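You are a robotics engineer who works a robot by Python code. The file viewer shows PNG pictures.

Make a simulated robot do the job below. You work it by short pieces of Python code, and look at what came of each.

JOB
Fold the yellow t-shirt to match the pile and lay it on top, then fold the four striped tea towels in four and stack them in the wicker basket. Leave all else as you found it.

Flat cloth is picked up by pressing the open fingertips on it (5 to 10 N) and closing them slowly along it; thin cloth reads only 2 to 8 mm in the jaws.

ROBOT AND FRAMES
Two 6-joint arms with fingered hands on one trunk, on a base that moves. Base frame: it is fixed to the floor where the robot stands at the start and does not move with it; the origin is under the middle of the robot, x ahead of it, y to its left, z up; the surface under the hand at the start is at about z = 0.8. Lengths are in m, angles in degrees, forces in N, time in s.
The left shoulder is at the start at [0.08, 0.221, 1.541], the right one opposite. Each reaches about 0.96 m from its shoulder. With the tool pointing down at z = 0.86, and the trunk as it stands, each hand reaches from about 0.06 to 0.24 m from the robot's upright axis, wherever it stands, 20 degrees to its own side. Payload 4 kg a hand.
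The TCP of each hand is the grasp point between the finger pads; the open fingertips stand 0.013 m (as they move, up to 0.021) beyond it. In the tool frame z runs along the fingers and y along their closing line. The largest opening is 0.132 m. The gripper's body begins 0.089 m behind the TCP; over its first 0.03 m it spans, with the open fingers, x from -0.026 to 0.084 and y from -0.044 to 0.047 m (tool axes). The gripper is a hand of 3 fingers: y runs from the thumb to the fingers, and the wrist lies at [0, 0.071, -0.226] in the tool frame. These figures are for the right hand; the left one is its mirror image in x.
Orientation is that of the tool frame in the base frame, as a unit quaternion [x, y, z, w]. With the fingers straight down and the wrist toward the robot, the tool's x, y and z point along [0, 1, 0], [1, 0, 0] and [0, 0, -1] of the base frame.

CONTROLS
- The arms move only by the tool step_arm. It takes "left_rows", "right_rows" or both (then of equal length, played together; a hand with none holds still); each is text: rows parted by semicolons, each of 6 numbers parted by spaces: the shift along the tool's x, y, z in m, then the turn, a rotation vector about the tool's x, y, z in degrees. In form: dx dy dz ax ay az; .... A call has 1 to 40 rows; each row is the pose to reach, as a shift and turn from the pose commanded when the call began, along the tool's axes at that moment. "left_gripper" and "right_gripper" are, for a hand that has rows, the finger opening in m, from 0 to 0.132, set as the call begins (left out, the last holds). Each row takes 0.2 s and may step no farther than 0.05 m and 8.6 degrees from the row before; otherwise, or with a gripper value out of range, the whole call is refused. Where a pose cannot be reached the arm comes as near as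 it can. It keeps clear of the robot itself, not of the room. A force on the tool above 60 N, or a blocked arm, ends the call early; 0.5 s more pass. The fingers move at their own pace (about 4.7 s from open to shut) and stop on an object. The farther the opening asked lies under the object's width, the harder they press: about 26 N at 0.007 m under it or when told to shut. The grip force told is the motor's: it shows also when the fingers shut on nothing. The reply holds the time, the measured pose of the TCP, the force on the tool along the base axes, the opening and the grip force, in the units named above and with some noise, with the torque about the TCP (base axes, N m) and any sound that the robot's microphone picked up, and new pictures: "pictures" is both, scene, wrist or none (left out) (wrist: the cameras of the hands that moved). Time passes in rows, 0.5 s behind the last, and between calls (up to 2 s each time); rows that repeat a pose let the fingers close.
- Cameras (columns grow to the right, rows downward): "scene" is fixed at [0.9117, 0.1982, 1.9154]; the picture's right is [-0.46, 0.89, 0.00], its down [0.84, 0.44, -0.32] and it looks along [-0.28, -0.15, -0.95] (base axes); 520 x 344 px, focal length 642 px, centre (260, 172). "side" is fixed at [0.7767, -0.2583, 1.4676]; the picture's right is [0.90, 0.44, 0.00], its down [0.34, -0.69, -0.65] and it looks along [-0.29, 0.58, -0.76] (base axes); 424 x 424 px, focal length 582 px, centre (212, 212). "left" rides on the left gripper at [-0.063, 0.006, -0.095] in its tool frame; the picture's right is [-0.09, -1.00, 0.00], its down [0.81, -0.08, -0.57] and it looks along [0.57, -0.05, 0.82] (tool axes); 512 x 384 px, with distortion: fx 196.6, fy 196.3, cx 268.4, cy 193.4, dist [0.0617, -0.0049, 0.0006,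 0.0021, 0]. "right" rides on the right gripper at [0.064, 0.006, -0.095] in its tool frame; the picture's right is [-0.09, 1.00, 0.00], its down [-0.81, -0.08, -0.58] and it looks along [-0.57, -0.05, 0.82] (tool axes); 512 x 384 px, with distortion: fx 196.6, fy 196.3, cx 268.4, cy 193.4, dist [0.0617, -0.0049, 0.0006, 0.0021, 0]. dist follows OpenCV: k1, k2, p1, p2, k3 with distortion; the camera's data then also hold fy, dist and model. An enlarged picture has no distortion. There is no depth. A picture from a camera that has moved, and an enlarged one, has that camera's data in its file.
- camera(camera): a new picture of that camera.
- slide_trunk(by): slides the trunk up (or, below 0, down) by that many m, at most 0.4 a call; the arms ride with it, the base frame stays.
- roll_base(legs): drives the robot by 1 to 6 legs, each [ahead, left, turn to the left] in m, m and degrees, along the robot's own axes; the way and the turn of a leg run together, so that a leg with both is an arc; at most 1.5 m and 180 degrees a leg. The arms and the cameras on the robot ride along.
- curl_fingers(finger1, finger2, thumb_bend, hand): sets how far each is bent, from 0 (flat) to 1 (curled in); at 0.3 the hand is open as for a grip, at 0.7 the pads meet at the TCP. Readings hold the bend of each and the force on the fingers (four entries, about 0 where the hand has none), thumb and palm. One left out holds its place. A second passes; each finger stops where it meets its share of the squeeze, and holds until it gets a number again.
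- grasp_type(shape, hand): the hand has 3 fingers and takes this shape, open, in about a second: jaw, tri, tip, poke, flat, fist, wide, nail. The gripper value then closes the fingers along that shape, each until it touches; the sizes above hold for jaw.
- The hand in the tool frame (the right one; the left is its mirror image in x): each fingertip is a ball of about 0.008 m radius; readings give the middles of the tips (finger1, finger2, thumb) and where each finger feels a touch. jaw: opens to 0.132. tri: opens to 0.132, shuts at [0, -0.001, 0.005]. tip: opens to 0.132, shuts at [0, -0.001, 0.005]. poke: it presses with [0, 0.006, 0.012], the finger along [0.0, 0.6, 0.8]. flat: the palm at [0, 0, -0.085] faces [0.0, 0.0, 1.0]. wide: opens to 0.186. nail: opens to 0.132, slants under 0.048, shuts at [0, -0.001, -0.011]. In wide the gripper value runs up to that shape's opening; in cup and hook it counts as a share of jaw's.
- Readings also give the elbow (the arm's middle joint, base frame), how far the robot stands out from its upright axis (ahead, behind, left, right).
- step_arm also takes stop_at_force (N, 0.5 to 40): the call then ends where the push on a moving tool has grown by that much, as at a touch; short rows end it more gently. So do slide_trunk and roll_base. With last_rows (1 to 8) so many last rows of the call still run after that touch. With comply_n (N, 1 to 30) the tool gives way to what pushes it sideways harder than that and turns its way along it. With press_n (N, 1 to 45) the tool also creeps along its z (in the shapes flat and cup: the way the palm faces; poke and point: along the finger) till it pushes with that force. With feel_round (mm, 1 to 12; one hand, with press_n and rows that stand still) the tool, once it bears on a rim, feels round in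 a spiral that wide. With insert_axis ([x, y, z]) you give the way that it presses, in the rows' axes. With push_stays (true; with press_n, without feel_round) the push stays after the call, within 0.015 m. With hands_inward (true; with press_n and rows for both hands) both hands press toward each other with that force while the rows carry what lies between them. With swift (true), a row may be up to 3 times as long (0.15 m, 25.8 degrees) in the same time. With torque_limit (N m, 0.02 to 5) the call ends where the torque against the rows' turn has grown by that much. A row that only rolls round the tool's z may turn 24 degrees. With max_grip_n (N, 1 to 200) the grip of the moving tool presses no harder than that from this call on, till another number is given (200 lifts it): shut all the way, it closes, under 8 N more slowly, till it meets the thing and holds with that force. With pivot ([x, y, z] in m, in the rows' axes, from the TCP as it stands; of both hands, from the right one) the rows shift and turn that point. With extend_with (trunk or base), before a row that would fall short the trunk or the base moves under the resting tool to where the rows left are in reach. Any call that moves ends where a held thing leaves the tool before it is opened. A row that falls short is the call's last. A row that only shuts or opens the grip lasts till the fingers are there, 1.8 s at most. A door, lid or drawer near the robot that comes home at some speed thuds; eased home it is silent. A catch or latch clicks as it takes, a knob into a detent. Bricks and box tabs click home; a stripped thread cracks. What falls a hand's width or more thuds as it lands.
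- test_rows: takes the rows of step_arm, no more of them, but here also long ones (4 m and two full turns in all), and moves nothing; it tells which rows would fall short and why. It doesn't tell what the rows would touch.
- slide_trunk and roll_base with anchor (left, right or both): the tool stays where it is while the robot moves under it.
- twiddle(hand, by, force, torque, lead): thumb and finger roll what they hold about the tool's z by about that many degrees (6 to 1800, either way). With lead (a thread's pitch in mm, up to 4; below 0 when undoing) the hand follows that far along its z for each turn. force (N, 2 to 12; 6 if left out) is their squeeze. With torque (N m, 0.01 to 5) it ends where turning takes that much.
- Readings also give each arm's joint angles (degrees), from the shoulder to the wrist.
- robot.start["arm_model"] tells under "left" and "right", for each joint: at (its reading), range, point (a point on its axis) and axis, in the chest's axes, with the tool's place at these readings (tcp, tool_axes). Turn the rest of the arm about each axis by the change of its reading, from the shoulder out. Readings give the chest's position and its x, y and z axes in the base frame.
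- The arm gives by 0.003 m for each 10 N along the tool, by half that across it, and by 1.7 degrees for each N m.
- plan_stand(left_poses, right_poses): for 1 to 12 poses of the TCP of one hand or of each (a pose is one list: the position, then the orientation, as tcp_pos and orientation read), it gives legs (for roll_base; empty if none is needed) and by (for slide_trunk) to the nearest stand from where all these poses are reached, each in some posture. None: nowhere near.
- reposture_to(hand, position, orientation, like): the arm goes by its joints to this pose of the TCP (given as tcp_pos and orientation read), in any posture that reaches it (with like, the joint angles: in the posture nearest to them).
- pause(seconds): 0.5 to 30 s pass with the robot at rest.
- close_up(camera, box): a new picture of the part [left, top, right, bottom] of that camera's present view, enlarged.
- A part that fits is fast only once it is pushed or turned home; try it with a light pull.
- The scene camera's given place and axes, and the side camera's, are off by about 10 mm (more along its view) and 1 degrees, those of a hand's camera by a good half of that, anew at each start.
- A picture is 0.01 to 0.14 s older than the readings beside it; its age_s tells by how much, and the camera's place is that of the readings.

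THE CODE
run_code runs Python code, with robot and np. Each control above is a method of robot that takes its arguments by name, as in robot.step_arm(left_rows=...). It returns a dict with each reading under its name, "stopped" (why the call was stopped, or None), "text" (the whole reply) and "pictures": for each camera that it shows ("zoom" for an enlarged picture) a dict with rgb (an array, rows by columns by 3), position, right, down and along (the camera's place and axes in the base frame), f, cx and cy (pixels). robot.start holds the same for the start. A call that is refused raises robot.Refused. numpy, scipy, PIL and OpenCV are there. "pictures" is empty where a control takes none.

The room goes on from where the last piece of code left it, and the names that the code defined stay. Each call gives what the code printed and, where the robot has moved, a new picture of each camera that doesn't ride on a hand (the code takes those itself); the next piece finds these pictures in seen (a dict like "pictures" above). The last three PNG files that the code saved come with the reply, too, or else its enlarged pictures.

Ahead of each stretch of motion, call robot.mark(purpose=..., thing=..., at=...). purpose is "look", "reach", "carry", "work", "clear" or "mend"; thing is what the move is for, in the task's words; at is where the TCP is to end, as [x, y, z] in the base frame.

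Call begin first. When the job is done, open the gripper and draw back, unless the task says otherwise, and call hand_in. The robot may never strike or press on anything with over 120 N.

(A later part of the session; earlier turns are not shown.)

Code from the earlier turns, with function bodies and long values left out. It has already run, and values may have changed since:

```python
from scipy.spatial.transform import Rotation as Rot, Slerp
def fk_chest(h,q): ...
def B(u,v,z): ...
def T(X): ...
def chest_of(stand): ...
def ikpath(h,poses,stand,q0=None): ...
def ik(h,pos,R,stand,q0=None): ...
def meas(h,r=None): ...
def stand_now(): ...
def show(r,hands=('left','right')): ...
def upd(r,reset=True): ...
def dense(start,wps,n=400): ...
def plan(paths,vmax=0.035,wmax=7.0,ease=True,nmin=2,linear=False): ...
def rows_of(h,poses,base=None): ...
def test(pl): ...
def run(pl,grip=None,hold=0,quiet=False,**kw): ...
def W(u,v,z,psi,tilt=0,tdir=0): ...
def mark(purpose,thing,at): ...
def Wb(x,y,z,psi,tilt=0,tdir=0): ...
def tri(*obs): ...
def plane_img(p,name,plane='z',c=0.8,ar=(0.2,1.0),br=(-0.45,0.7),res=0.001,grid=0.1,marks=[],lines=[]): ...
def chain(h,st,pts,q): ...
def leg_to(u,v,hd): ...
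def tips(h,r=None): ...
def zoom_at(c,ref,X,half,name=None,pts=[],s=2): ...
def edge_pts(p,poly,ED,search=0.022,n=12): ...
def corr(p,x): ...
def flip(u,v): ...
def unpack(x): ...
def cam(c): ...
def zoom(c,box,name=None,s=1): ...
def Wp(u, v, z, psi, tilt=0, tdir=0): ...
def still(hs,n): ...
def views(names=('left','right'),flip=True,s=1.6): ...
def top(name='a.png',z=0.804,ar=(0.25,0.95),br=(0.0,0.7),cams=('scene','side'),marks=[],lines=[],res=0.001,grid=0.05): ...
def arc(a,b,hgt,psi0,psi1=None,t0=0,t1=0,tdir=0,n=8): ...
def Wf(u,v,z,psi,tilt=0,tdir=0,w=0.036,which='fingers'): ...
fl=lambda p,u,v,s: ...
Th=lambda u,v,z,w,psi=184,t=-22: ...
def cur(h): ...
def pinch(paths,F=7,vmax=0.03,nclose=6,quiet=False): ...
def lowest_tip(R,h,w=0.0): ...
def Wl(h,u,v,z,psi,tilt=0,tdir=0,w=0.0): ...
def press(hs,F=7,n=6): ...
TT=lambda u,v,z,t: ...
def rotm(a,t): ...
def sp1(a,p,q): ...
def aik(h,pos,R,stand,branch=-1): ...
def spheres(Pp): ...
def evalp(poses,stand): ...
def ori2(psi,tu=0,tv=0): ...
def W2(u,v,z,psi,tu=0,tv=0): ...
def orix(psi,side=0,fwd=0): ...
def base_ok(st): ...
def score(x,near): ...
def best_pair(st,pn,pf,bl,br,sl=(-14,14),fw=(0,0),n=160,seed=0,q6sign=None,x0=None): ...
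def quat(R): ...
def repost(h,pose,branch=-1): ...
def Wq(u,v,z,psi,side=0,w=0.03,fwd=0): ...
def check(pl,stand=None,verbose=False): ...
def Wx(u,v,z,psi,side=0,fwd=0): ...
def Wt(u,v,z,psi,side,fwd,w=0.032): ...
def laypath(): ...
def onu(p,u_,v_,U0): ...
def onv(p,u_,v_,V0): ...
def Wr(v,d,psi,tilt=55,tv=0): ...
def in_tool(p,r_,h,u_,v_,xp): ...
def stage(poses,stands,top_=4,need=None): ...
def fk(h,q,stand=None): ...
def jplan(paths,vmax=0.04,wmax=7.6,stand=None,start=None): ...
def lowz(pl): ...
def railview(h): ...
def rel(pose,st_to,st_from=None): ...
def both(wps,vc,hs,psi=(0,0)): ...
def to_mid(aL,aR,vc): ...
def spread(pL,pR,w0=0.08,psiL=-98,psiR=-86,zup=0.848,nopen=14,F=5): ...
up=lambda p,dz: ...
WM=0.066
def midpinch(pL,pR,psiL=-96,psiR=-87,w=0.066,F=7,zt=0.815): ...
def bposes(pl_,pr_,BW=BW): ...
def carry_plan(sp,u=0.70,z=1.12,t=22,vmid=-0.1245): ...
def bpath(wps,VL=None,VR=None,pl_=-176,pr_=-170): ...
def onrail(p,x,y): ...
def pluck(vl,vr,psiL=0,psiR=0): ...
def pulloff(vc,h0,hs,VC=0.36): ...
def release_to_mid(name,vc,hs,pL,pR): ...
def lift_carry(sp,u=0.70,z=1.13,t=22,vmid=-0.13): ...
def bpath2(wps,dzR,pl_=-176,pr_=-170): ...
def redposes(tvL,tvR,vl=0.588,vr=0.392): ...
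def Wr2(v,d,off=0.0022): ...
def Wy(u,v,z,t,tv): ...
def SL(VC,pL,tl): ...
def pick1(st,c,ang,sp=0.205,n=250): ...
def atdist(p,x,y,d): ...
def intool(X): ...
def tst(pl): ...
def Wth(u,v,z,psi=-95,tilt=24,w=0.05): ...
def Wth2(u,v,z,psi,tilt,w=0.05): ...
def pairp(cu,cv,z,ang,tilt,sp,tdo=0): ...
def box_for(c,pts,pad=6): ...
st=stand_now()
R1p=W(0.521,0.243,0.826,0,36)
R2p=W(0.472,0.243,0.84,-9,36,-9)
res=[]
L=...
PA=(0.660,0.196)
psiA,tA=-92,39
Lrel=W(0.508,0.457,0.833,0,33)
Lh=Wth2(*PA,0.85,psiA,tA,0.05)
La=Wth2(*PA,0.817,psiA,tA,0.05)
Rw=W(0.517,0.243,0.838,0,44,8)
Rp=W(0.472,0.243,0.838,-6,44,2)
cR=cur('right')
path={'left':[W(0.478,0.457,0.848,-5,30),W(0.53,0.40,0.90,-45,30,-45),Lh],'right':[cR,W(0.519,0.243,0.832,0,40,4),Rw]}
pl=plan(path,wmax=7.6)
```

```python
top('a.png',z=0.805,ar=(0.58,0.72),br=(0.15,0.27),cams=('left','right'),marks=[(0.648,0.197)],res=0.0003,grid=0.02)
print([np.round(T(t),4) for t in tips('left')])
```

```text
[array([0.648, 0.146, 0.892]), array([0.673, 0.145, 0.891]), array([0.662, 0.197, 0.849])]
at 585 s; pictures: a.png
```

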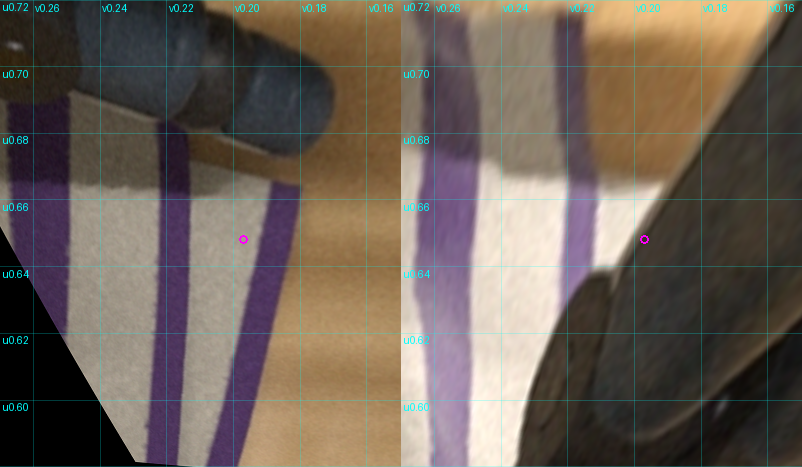

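```python
PA=(0.652,0.193)
mark('mend','purple striped tea towel',Wth2(*PA,0.811,psiA,tA,0.05)[0])
r=run(plan({'left':[Wth2(*PA,0.819,psiA,tA,0.05)]},vmax=0.02),quiet=True)
r=run({'left':[Wth2(*PA,z,psiA,tA,0.05) for z in np.arange(0.817,0.8055,-0.0015)]},stop_at_force=6)
print([np.round(T(t),4) for t in tips('left')])
views()
```

```text
t=588.1 stopped=stopped in row 8 (left hand): the force on the tool changed by as much as was asked; the commanded pose now lies on the row's line, as far along as the tool got stand=[ 0.198  0.181 29.8    1.525]
 left uvz=[0.652 0.17  0.835] psi=-92 zax=[-0.02 -0.63 -0.78] F=[ 0.  -1.6  4.4] w=0.0489 g=0.0 q=[-47  30   0  39  -1 -68 -74] ff=[0.0, 0.1, 0.0, 0.0, 0.1, 0.1]
[array([0.638, 0.142, 0.852]), array([0.664, 0.141, 0.851]), array([0.653, 0.193, 0.812])]
at 588 s; pictures: scene, side, left.png, right.png
```

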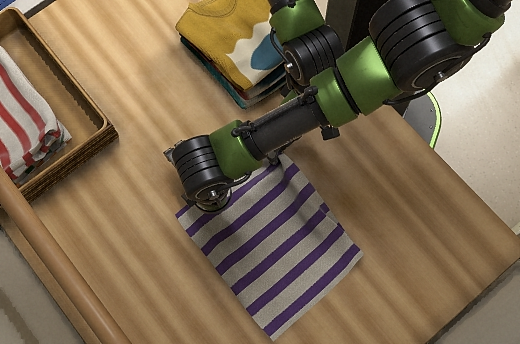

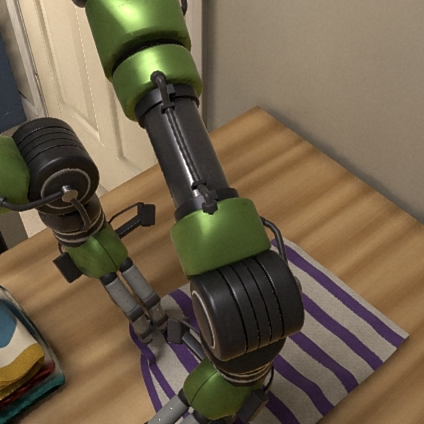

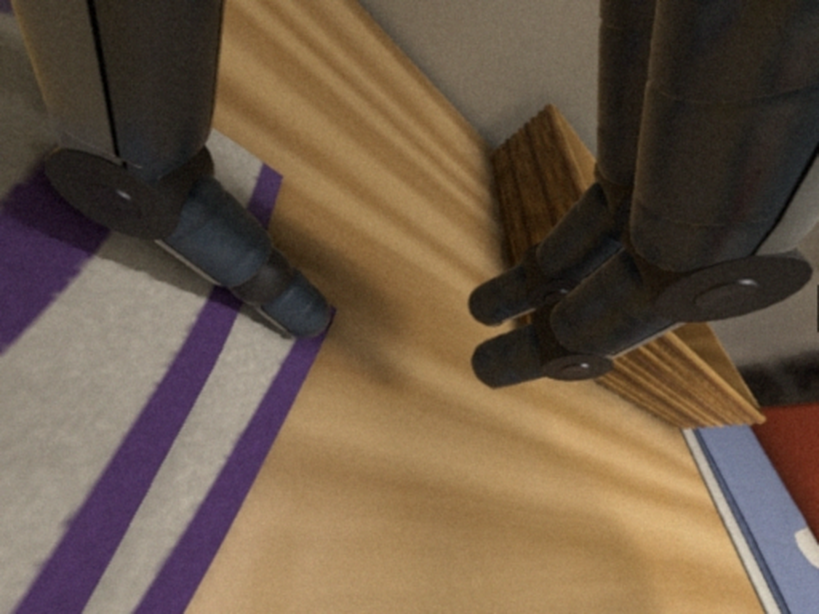

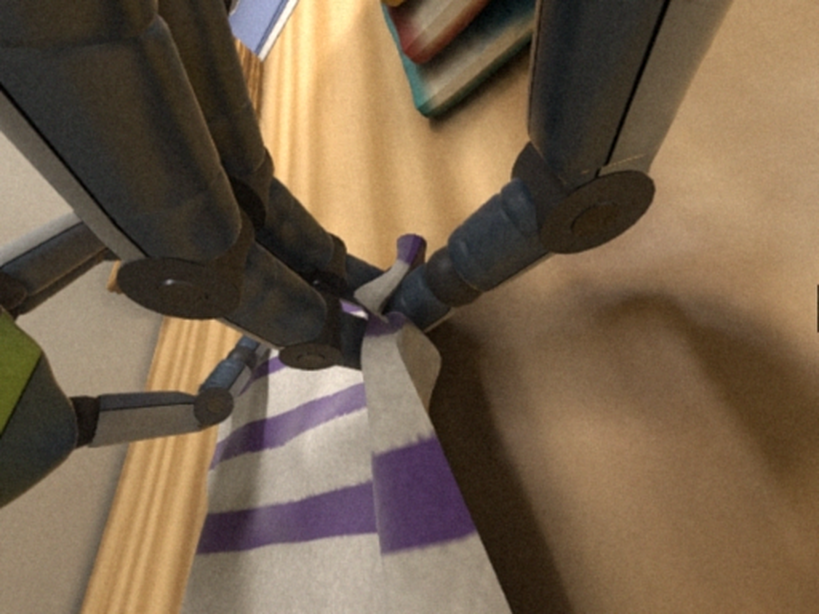

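```python
Rp=W(0.474,0.243,0.838,-8,44,0)
mark('mend','purple striped tea towel',Rp[0])
pl=plan({'right':[Rp]},vmax=0.004,ease=False); print(len(pl['right']))
r=run(pl,stop_at_force=3.5); show(r,('left',))
views()
top('a.png',z=0.808,ar=(0.42,0.80),br=(0.12,0.56),cams=('scene','left','right'))
```

```text
11
t=590.5 stopped=stopped in row 9 (right hand): the force on the tool changed by as much as was asked; the commanded pose now lies on the row's line, as far along as the tool got stand=[ 0.198  0.181 29.9    1.525]
 right uvz=[0.49  0.243 0.837] psi=-8 zax=[ 0.69  0.03 -0.72] F=[ 3.  -1.1 -2.2] w=0.0000 g=25.6 q=[-58 -24   0 101  -4 -71  92] ff=[0.1, 0.0, 0.0, 0.0, 0.0, 0.0]
t=590.5 stopped=stopped in row 9 (right hand): the force on the tool changed by as much as was asked; the commanded pose now lies on the row's line, as far along as the tool got stand=[ 0.198  0.181 29.9    1.525]
 left uvz=[0.652 0.17  0.838] psi=-92 zax=[-0.02 -0.62 -0.78] F=[-1.2 -2.   5.3] w=0.0512 g=0.0 q=[-47  29   0  40  -1 -69 -74] ff=[0.1, 0.0, 0.0, 0.0, 0.0, 0.0]
at 591 s; pictures: scene, side, left.png, right.png, a.png
```

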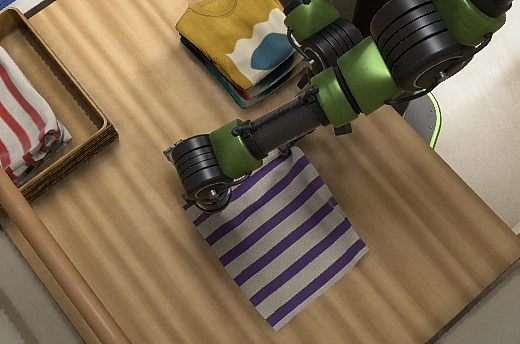

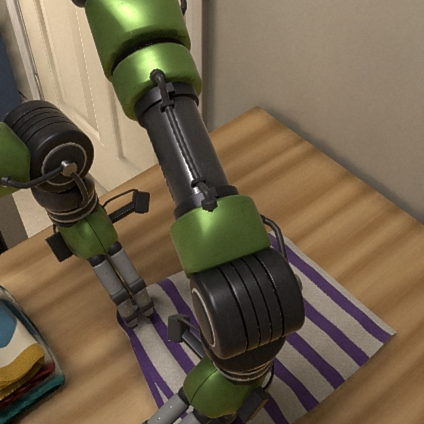

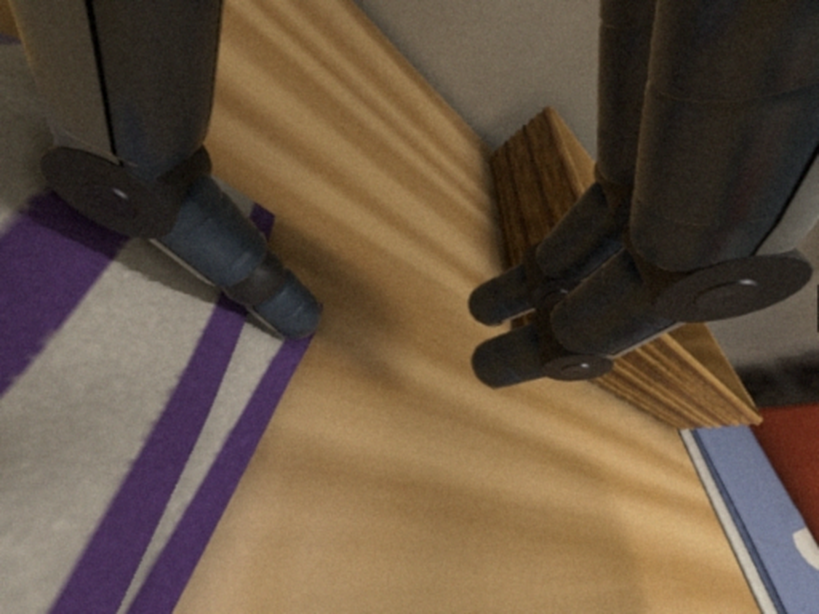

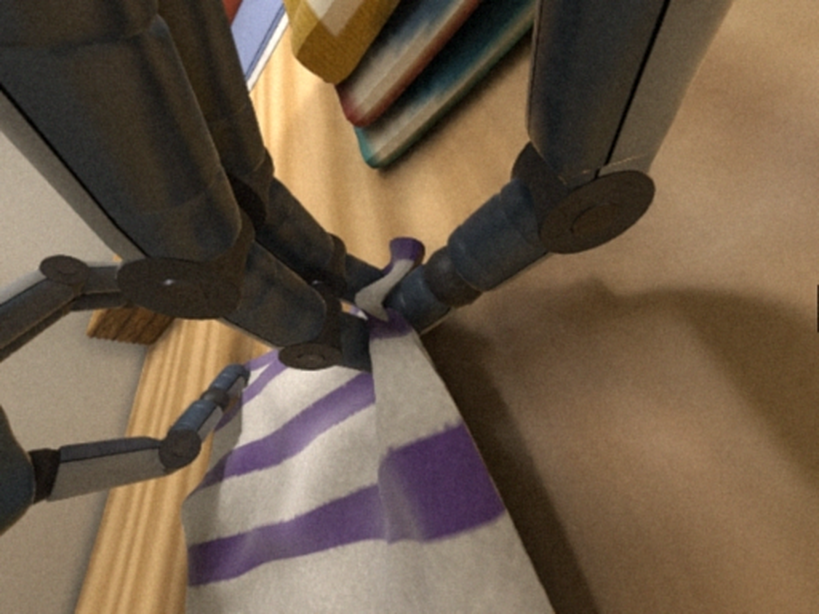

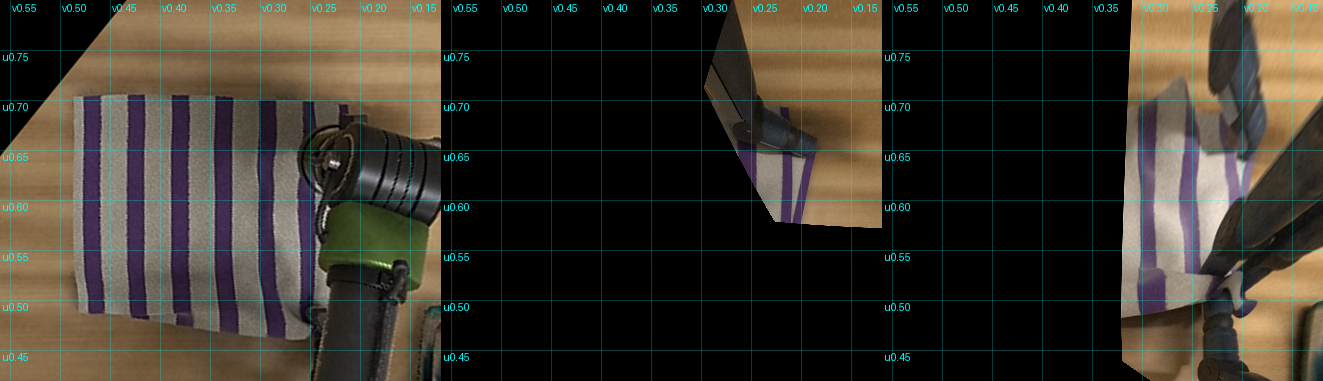

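```python
print(np.round(T(cam('left')['position']),3), [np.round(T(t),4) for t in tips('left')])
top('a.png',z=0.806,ar=(0.56,0.72),br=(0.15,0.29),cams=('left','right'),res=0.0003,grid=0.02)
WD=0.12
for psi in (-87,-80,-95):
  for side in (10,15,20,25):
    Rh=Wq(0.522,0.305,0.815,psi,side,WD)
    e=evalp({'left':meas('left'),'right':Rh},st); print(psi,side,np.round(e[:3],3),np.round(e[3]['right']), np.round(T(Rh[0]+Rh[1]@np.array([0.064,0.006,-0.095])),3))
```

```text
[0.594 0.226 0.909] [array([0.638, 0.142, 0.855]), array([0.663, 0.141, 0.854]), array([0.652, 0.195, 0.811])]
-87 10 [21.57  -0.019  0.193] [-33. -20.   0.  96.  18. -40. 136.] [0.569 0.304 0.925]
-87 15 [21.57  -0.008  0.193] [-37. -20.   0.  96.   9. -36. 143.] [0.559 0.305 0.929]
-87 20 [19.939  0.003  0.193] [-42. -21.   0.  96.  -2. -33. 152.] [0.55  0.305 0.932]
-87 25 [8.985 0.017 0.193] [-46. -21.   0.  95. -15. -31. 163.] [0.54  0.305 0.935]
-80 10 [21.57  -0.021  0.193] [-30. -19.   0.  96.  25. -44. 123.] [0.568 0.31  0.925]
-80 15 [21.57  -0.008  0.193] [-34. -21.   0.  97.  19. -38. 128.] [0.559 0.309 0.929]
-80 20 [21.57   0.004  0.193] [-39. -22.   0.  96.  10. -34. 135.] [0.549 0.308 0.932]
-80 25 [21.57   0.018  0.193] [-43. -23.   0.  96.  -1. -30. 144.] [0.54  0.308 0.935]
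-95 10 [20.249 -0.017  0.193] [-35. -19.   0.  96.   8. -38. 152.] [0.568 0.298 0.925]
-95 15 [11.284 -0.009  0.193] [-40. -20.   0.  96.  -3. -36. 161.] [0.559 0.299 0.929]
-95 20 [1.423 0.003 0.193] [-45. -20.   0.  95. -14. -35. 171.] [0.549 0.301 0.932]
-95 25 [-7.592  0.011  0.193] [ -49.  -20.    0.   94.  -26.  -36. -180.] [0.54  0.303 0.935]
at 591 s; pictures: a.png
```

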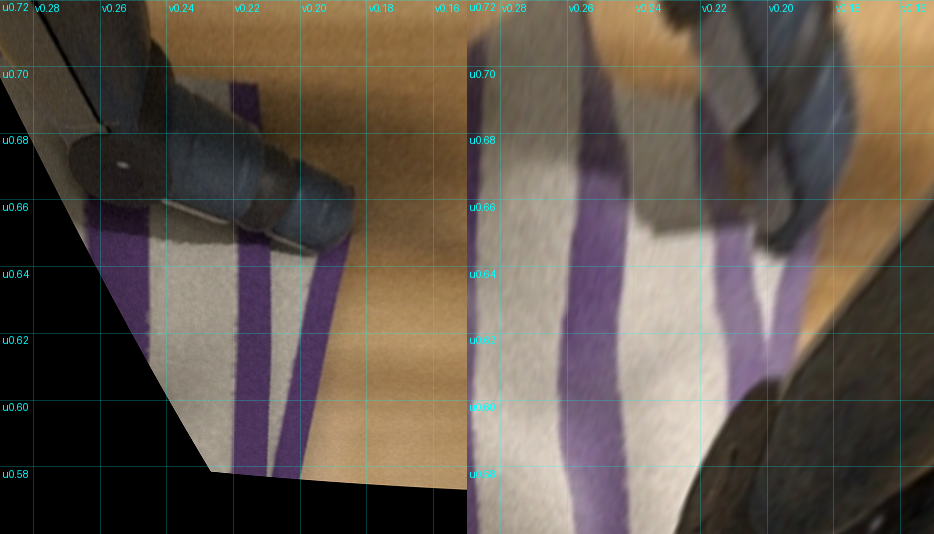

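```python
pl_,pr_=cam('left'),cam('right')
f=lambda x,y:(512-x/1.6,384-y/1.6)
try:
    print(tri((pl_,*f(120,193)),(pr_,*f(180,450))))
except Exception as e:
    print(e); print(tri([(pl_,*f(120,193)),(pr_,*f(180,450))]))
Rrel=W(0.483,0.243,0.837,-8,38,0)
Rh=Wq(0.522,0.305,0.84,-80,18,WD)
pl=plan({'right':[Rrel,W(0.452,0.243,0.852,-12,33,0),W(0.468,0.27,0.89,-45,24,0),Rh,Wq(0.522,0.305,0.815,-80,18,WD),Wq(0.495,0.303,0.815,-88,18,WD)]},wmax=7.6); check(pl); print(tst(pl))
```

```text
(array([0.645, 0.244, 0.84 ]), [0.0002, 0.0002])
  row 3 [21.57  -0.005  0.193] [-47  29   0  40  -1 -69 -74] [-56 -27   0 110   9 -71 101]
  row 4 [21.57  -0.011  0.193] [-47  29   0  40  -1 -69 -74] [-54 -27   0 112  10 -69 104]
  row 5 [21.57  -0.015  0.193] [-47  29   0  40  -1 -69 -74] [-51 -28   0 113  11 -66 108]
  row 6 [21.57  -0.017  0.193] [-47  29   0  40  -1 -69 -74] [-48 -28   0 114  13 -63 111]
  row 7 [21.57  -0.018  0.193] [-47  29   0  40  -1 -69 -74] [-46 -28   0 114  13 -60 115]
  row 8 [21.57  -0.021  0.193] [-47  29   0  40  -1 -69 -74] [-43 -27   0 112  14 -56 118]
  row 9 [21.57  -0.023  0.193] [-47  29   0  40  -1 -69 -74] [-40 -25   0 110  14 -52 121]
  row 10 [21.57  -0.025  0.193] [-47  29   0  40  -1 -69 -74] [-38 -24   0 106  14 -47 125]
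  row 11 [21.57  -0.02   0.193] [-47  29   0  40  -1 -69 -74] [-37 -23   0 103  13 -41 131]
  row 12 [21.57  -0.001  0.193] [-47  29   0  40  -1 -69 -74] [-37 -21   0  97  14 -35 132]
rows 15 joint margin 10, arm gap -0.025, wall gap 0.193, largest joint step 19
['every row is in reach']
at 591 s; pictures: scene, side
```

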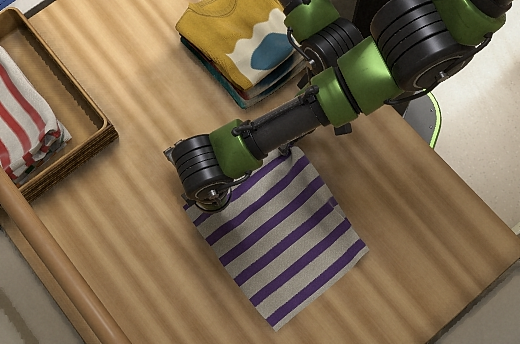

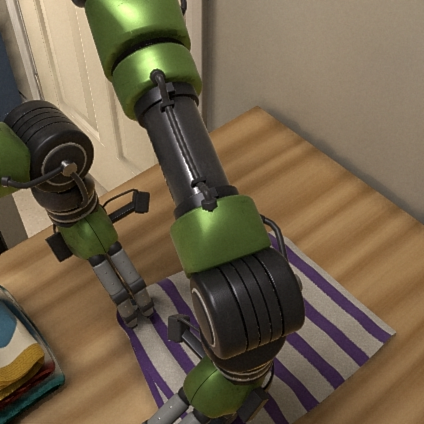

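```python
Rh=Wq(0.525,0.307,0.836,-78,22,WD)
path=[W(0.452,0.243,0.85,-12,38,0),W(0.462,0.262,0.87,-45,33,0),Rh]
pl=plan({'right':[Rrel]+path},wmax=7.6); check(pl); o=tst(pl); print(o)
if o==['every row is in reach']:
    mark('mend','purple striped tea towel',Wq(0.525,0.307,0.814,-78,22,WD)[0])
    r=run(plan({'right':[Rrel]},nmin=4,ease=False),grip={'right':WD},quiet=True)
    r=run(plan({'right':path},wmax=7.0)); show(r,('left',))
    print([np.round(T(t),4) for t in tips('right')])
    views()
    top('a.png',z=0.808,ar=(0.42,0.80),br=(0.12,0.56),cams=('scene','left','right'))
```

```text
row 11 [21.57  -0.003  0.193] [-47  29   0  40  -1 -69 -74] [-41 -24   0 102   8 -37 133]
  row 12 [21.57  -0.006  0.193] [-47  29   0  40  -1 -69 -74] [-39 -23   0 100   9 -36 133]
rows 13 joint margin 22, arm gap -0.006, wall gap 0.193, largest joint step 12
['every row is in reach']
t=595.1 stopped=None stand=[ 0.198  0.181 29.9    1.525]
 right uvz=[0.524 0.303 0.838] psi=-78 zax=[ 0.38  0.03 -0.92] F=[ 0.6 -0.3 -1.2] w=0.1201 g=0.1 q=[-40 -23   0 100   7 -35 134] ff=[0.1, 0.1, 0.1, 0.1, 0.0, 0.0]
t=595.1 stopped=None stand=[ 0.198  0.181 29.9    1.525]
 left uvz=[0.652 0.17  0.837] psi=-92 zax=[-0.02 -0.63 -0.78] F=[ 1.4 -0.3  2.5] w=0.0493 g=0.0 q=[-47  29   0  40  -1 -69 -74] ff=[0.0, 0.0, 0.0, 0.0, 0.0, 0.1]
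[array([0.55 , 0.239, 0.842]), array([0.529, 0.235, 0.833]), array([0.511, 0.371, 0.831])]
at 595 s; pictures: scene, side, left.png, right.png, a.png
```

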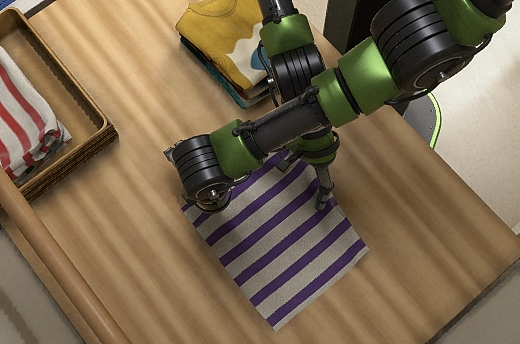

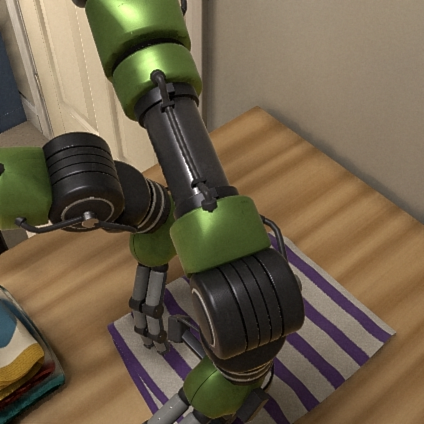

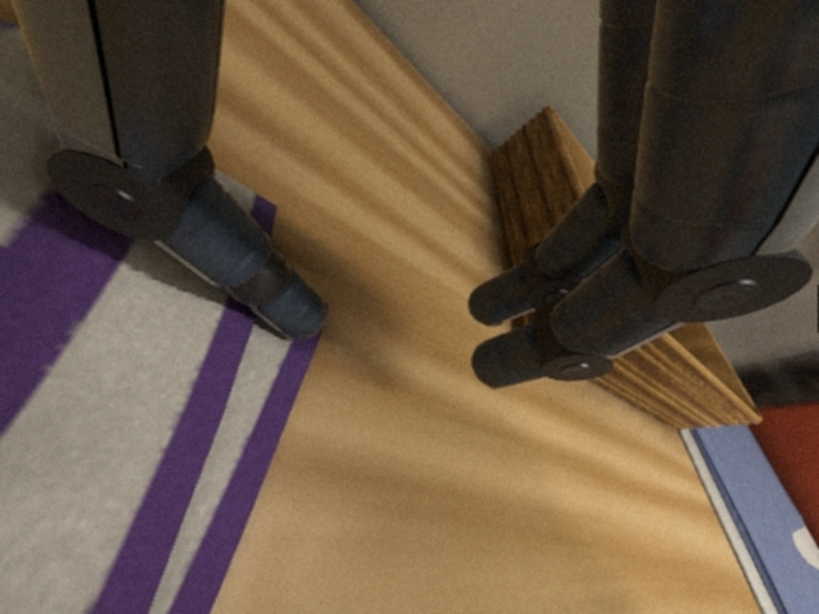

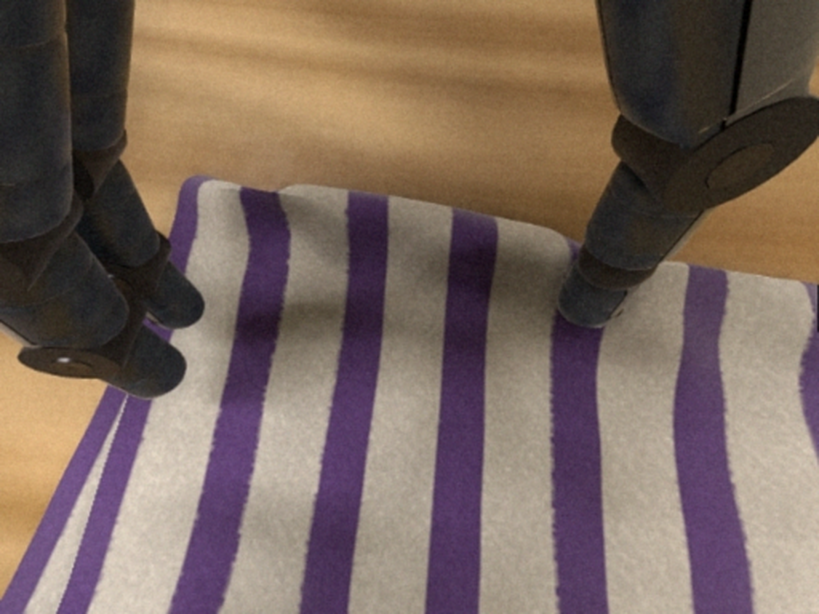

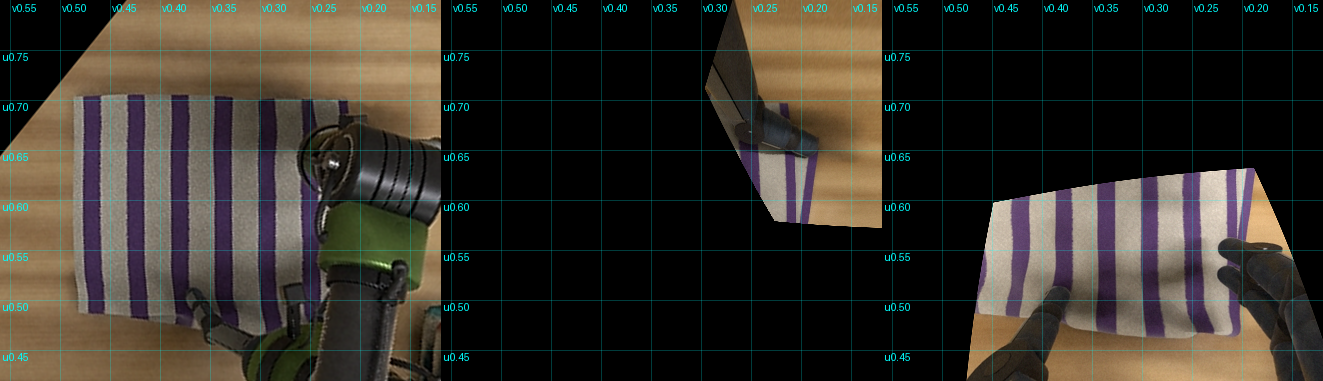

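```python
cL=meas('left'); Lp=(cL[0]+np.array([0,0,-0.003]),cL[1])
Ra=Wq(0.524,0.305,0.8185,-78,22,WD)
mark('mend','purple striped tea towel',Wq(0.503,0.299,0.815,-85,22,WD)[0])
r=run(plan({'left':[Lp],'right':[Ra]},vmax=0.01,nmin=3))
r=press(('right',),3,4)
print([np.round(T(t),4) for t in tips('right')]); show(r,('left',))
views(('right',))
```

```text
t=596.4 stopped=None stand=[ 0.198  0.181 29.9    1.525]
 left uvz=[0.652 0.171 0.835] psi=-92 zax=[-0.02 -0.62 -0.78] F=[0.5 0.6 5.3] w=0.0490 g=0.0 q=[-47  30   0  39  -1 -69 -74] ff=[0.1, 0.1, 0.0, 0.0, 0.1, 0.0]
 right uvz=[0.524 0.305 0.825] psi=-78 zax=[ 0.38  0.03 -0.93] F=[ 0.2 -0.1 -1.7] w=0.1201 g=0.1 q=[-39 -22   0  97   9 -33 133] ff=[0.0, 0.1, 0.0, 0.1, 0.0, 0.0]
t=598.7 stopped=None stand=[ 0.198  0.181 29.9    1.525]
 right uvz=[0.527 0.306 0.817] psi=-78 zax=[ 0.38  0.04 -0.92] F=[ 0.2 -0.7  2. ] w=0.1193 g=0.1 q=[-38 -21   0  95  11 -32 130] ff=[0.0, 0.1, 0.0, 0.0, 0.0, 0.1]
[array([0.554, 0.242, 0.819]), array([0.533, 0.238, 0.81 ]), array([0.514, 0.374, 0.81 ])]
t=598.7 stopped=None stand=[ 0.198  0.181 29.9    1.525]
 left uvz=[0.652 0.17  0.836] psi=-92 zax=[-0.02 -0.62 -0.78] F=[ 0.3 -0.2  7.7] w=0.0494 g=0.1 q=[-47  30   0  39  -1 -69 -74] ff=[0.0, 0.0, 0.1, 0.1, 0.0, 0.0]
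at 599 s; pictures: scene, side, right.png
```

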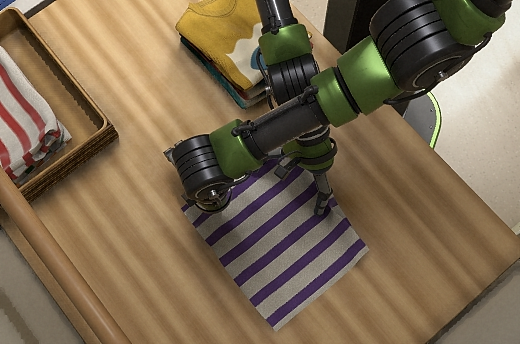

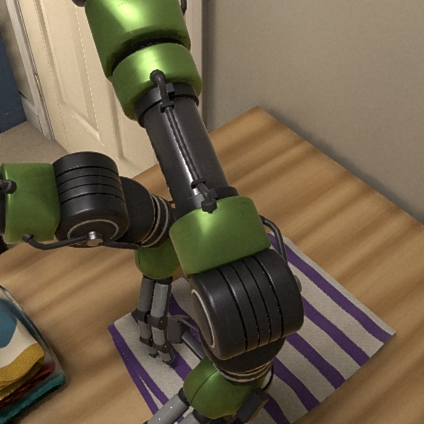

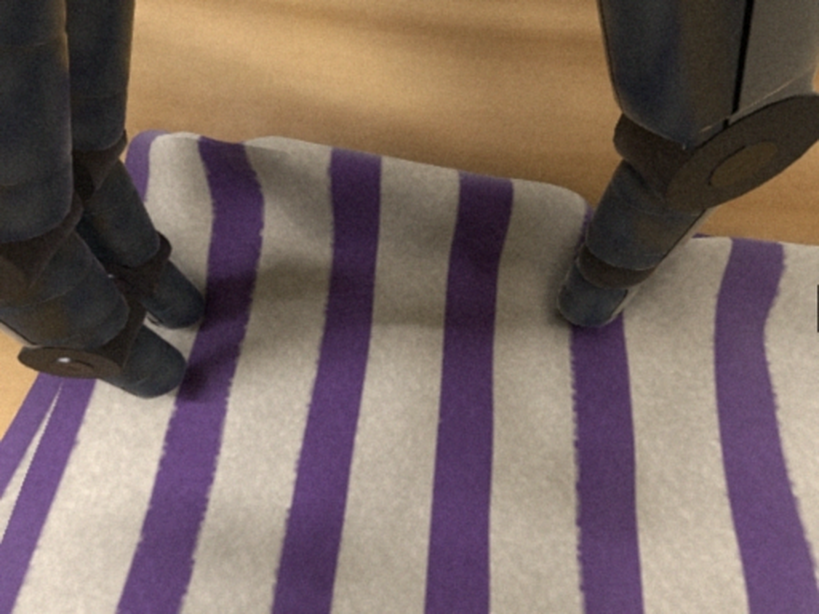

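```python
def swing(pose,c,ang):
    M=Rot.from_euler('z',ang,degrees=True).as_matrix(); c=B(c[0],c[1],0); return (c+M@(pose[0]-c),M@pose[1])
c0=cur('right')
rows=[swing(c0,(0.48,0.50),a) for a in np.linspace(-0.7,-7.2,8)]
r=run({'right':rows},press_n=3); show(r,('left',))
print([np.round(T(t),4) for t in tips('right')])
views()
top('a.png',z=0.808,ar=(0.42,0.80),br=(0.12,0.56),cams=('scene','left','right'))
```

```text
t=601.0 stopped=None stand=[ 0.198  0.181 29.9    1.525]
 right uvz=[0.506 0.303 0.816] psi=-85 zax=[ 0.38 -0.   -0.92] F=[3.3 0.7 6.7] w=0.1184 g=0.1 q=[-46 -22   0  95  -9 -31 159] ff=[0.0, 0.1, 0.1, 0.0, 0.0, 0.1]
t=601.0 stopped=None stand=[ 0.198  0.181 29.9    1.525]
 left uvz=[0.652 0.17  0.836] psi=-92 zax=[-0.02 -0.62 -0.78] F=[-0.2 -1.   8.3] w=0.0507 g=0.0 q=[-47  30   0  39  -1 -69 -74] ff=[0.0, 0.0, 0.0, 0.0, 0.0, 0.0]
[array([0.524, 0.237, 0.818]), array([0.503, 0.235, 0.808]), array([0.501, 0.374, 0.81 ])]
at 601 s; pictures: scene, side, left.png, right.png, a.png
```

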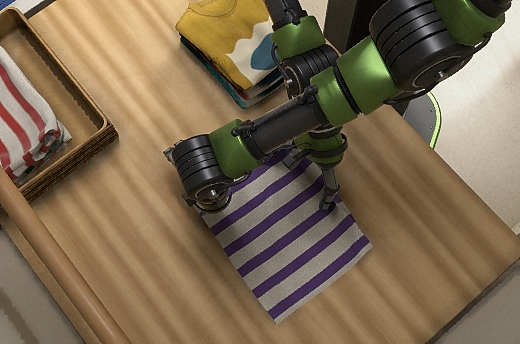

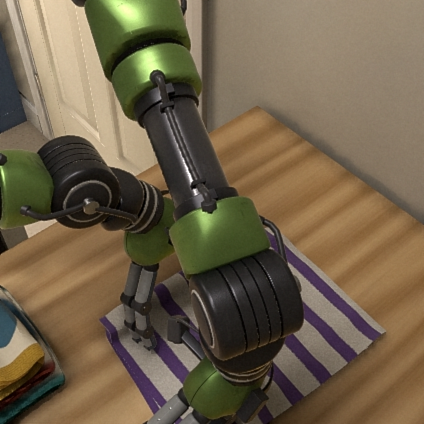

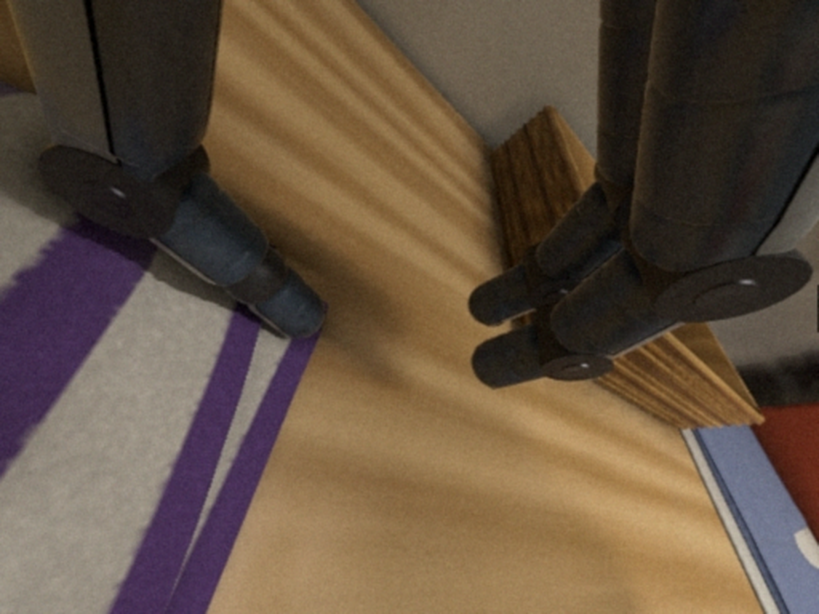

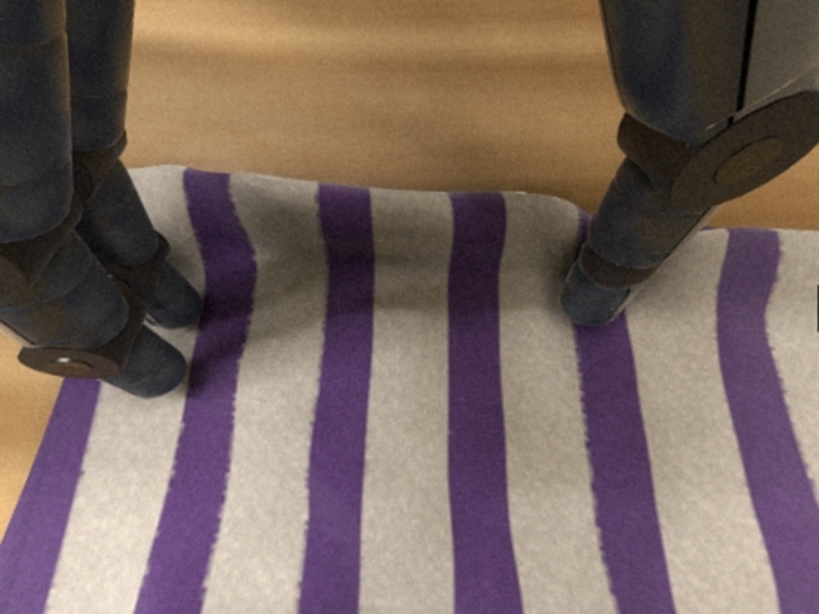

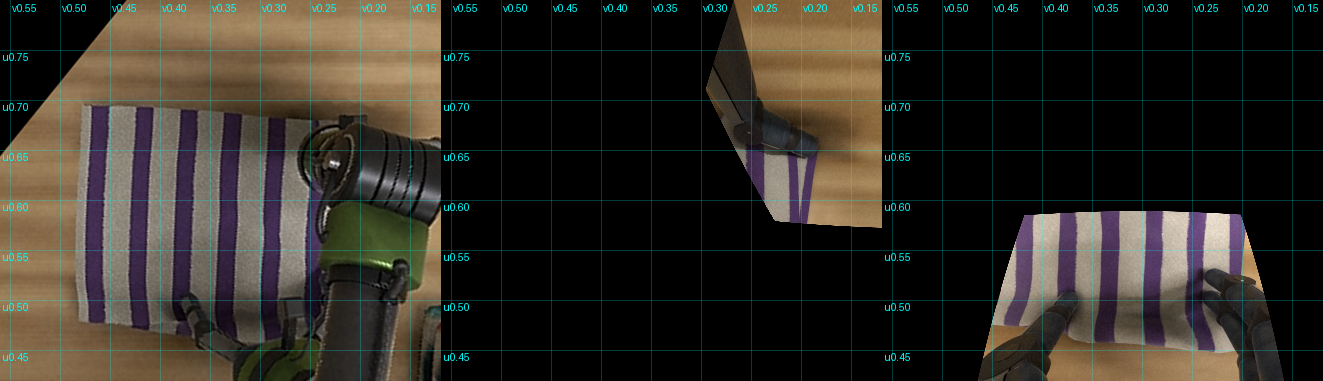

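```python
pL,pR=(0.495,0.340),(0.644,0.331)
aL=Wq(*pL,0.852,-99,7,WM); aR=Wq(*pR,0.852,-90,-4,WM)
e=evalp({'left':aL,'right':aR},st); print(np.round(e[:3],3),np.round(e[3]['left']),np.round(e[3]['right']))
cl,cr=meas('left'),meas('right')
path={'left':[up(cl,0.035),W(0.635,0.33,0.895,-94,24,-94),W(0.56,0.425,0.89,-97,8,-70),W(0.505,0.39,0.872,-99,8,-20),aL],
      'right':[up(cr,0.022),Wq(0.50,0.275,0.85,-85,20,0.1),Wq(0.545,0.235,0.865,-86,10,0.08),Wq(0.625,0.265,0.865,-88,0,WM),aR]}
pl=plan(path,wmax=7.6); check(pl); print(tst(pl))
```

```text
[24.995  0.027  0.185] [-53.  -7.   0.  93. -38. -90. -71.] [-10.  -1.   0.  86.  34. -65. 122.]
rows 16 joint margin 13, arm gap 0.005, wall gap 0.167, largest joint step 12
['every row is in reach']
at 601 s; pictures: scene, side
```

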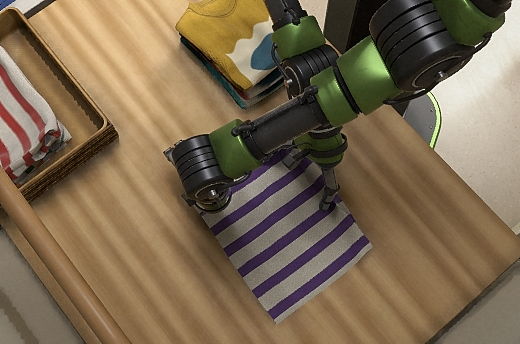

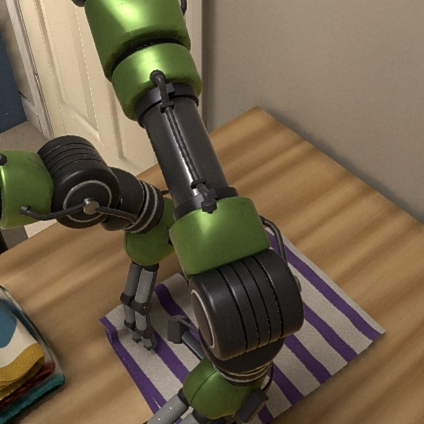

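```python
def handpts(h,p,R):
    s=-1 if h=='left' else 1
    P=[(0.064*s,0.006,-0.095,0.024),(0.04*s,0,-0.12,0.02),(0,0,-0.11,0.045),(0,0.055,-0.05,0.026),(0,-0.06,-0.05,0.016),(0,0.04,0,0.022),(0,-0.04,0,0.012)]
    return np.array([np.r_[p+R@np.array(x[:3]),x[3]] for x in P])
def handgap(pl):
    g=[]
    for a,b in zip(pl['left'],pl['right']):
        A,Bq=handpts('left',*a),handpts('right',*b)
        g.append((np.linalg.norm(A[:,None,:3]-Bq[None,:,:3],axis=-1)-A[:,None,3]-Bq[None,:,3]).min())
    return np.round(g,3)
print(handgap({'left':[cl],'right':[cr]}),handgap(pl))
path={'left':[up(cl,0.035),W(0.665,0.33,0.895,-94,24,-94),W(0.585,0.44,0.89,-97,8,-70),W(0.505,0.405,0.872,-99,8,-20),aL],
      'right':[up(cr,0.022),Wq(0.50,0.275,0.85,-85,20,0.1),Wq(0.535,0.235,0.865,-86,10,0.08),Wq(0.63,0.255,0.865,-88,0,WM),aR]}
pl=plan(path,wmax=7.6); check(pl); print(tst(pl)); print(handgap(pl))
```

```text
[0.051] [0.05  0.05  0.042 0.023 0.017 0.035 0.056 0.048 0.06  0.053 0.035 0.043 0.091 0.093 0.083 0.08 ]
rows 17 joint margin 13, arm gap 0.007, wall gap 0.153, largest joint step 9
['every row is in reach']
[0.05  0.05  0.044 0.033 0.036 0.056 0.073 0.073 0.08  0.082 0.07  0.042 0.064 0.108 0.105 0.086 0.08 ]
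at 601 s; pictures: scene, side
```

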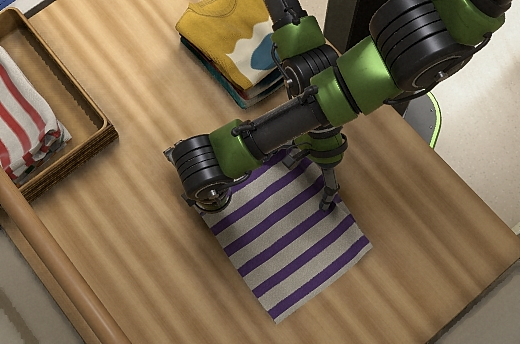

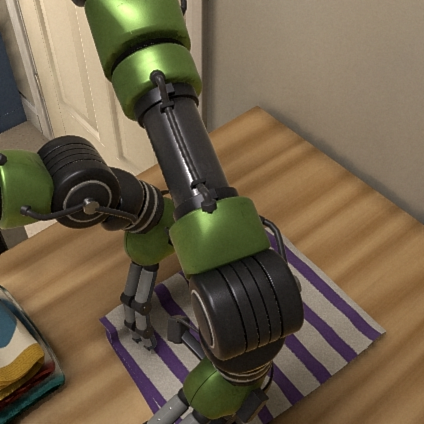

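```python
mark('clear','purple striped tea towel',up(cl,0.035)[0])
r=run(plan({'left':[up(cl,0.035)],'right':[up(cr,0.022)]},vmax=0.015,nmin=3,ease=False))
views()
top('a.png',z=0.808,ar=(0.42,0.80),br=(0.12,0.56),cams=('scene','left','right'))
```

```text
t=602.2 stopped=None stand=[ 0.198  0.181 29.9    1.525]
 left uvz=[0.652 0.17  0.871] psi=-92 zax=[-0.02 -0.63 -0.78] F=[ 1.9 -0.3 -0.8] w=0.0503 g=0.2 q=[-47  26   0  52  -1 -78 -75] ff=[0.0, 0.0, 0.1, 0.1, 0.0, 0.1]
 right uvz=[0.505 0.301 0.835] psi=-85 zax=[ 0.38 -0.01 -0.93] F=[ 0.5 -0.1 -1.9] w=0.1198 g=0.0 q=[-46 -23   0  99  -8 -35 158] ff=[0.0, 0.1, 0.0, 0.1, 0.0, 0.1]
at 602 s; pictures: scene, side, left.png, right.png, a.png
```

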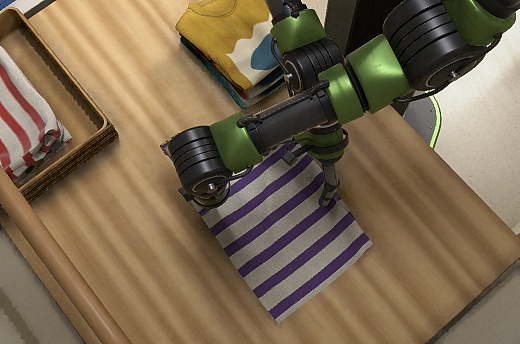

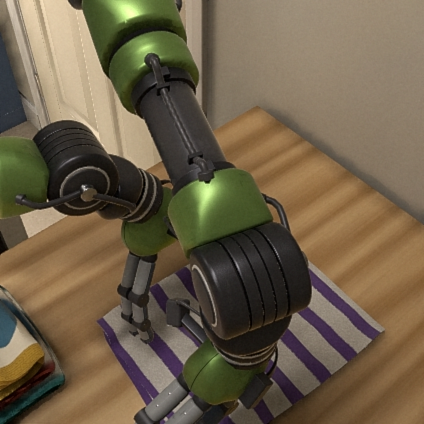

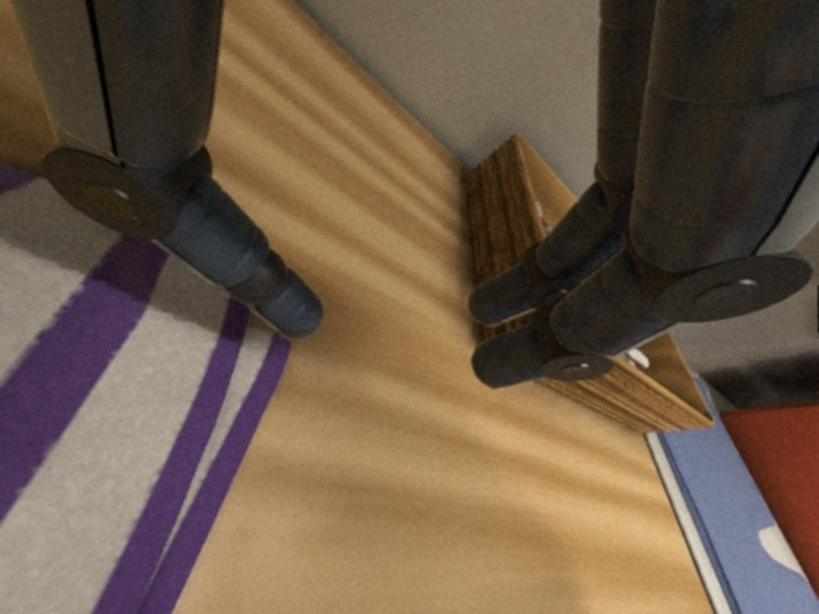

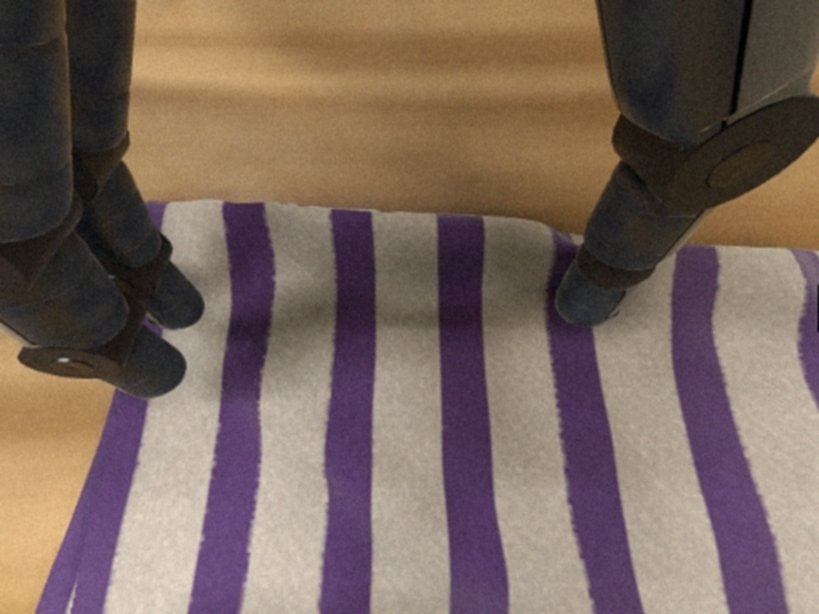

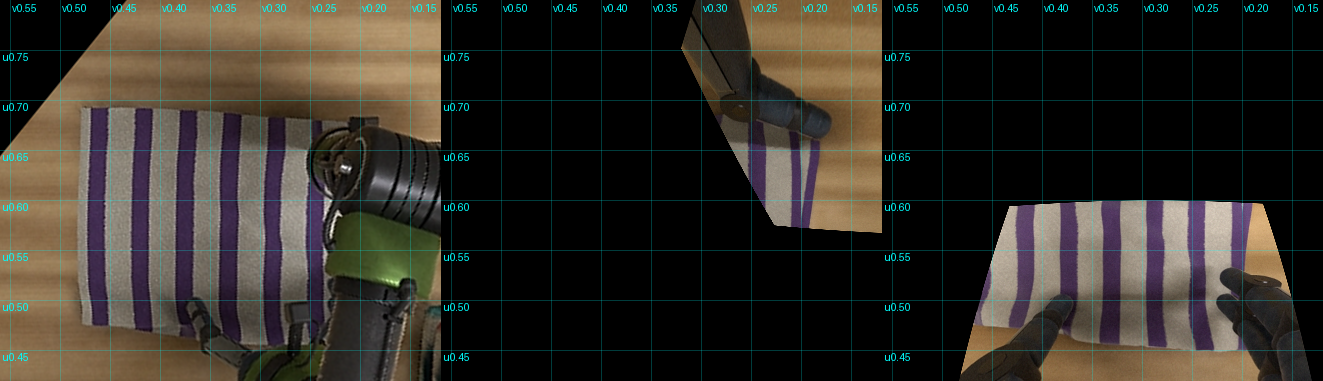

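```python
mark('reach','purple striped tea towel',Wq(*pL,0.812,-99,7,WM)[0])
pl=plan({h:p[1:] for h,p in path.items()},wmax=7.6); check(pl); print(handgap(pl).min())
r=run(pl,grip={'left':WM,'right':WM})
views()
top('a.png',z=0.808,ar=(0.42,0.80),br=(0.12,0.56),cams=('scene','left','right'),marks=[pL,pR])
```

```text
rows 16 joint margin 13, arm gap 0.013, wall gap 0.153, largest joint step 9
0.04
t=606.6 stopped=None stand=[ 0.198  0.181 29.9    1.525]
 left uvz=[0.495 0.341 0.857] psi=-99 zax=[ 0.12 -0.05 -0.99] F=[0.2 0.4 0. ] w=0.0655 g=0.1 q=[-53  -8   0  93 -39 -90 -71] ff=[0.0, 0.1, 0.0, 0.0, 0.1, 0.0]
 right uvz=[0.643 0.331 0.857] psi=-90 zax=[-0.07 -0.03 -1.  ] F=[ 0.5 -0.2 -0.6] w=0.0659 g=0.0 q=[-10  -1   0  86  34 -65 122] ff=[0.0, 0.0, 0.0, 0.0, 0.1, 0.0]
at 607 s; pictures: scene, side, left.png, right.png, a.png
```

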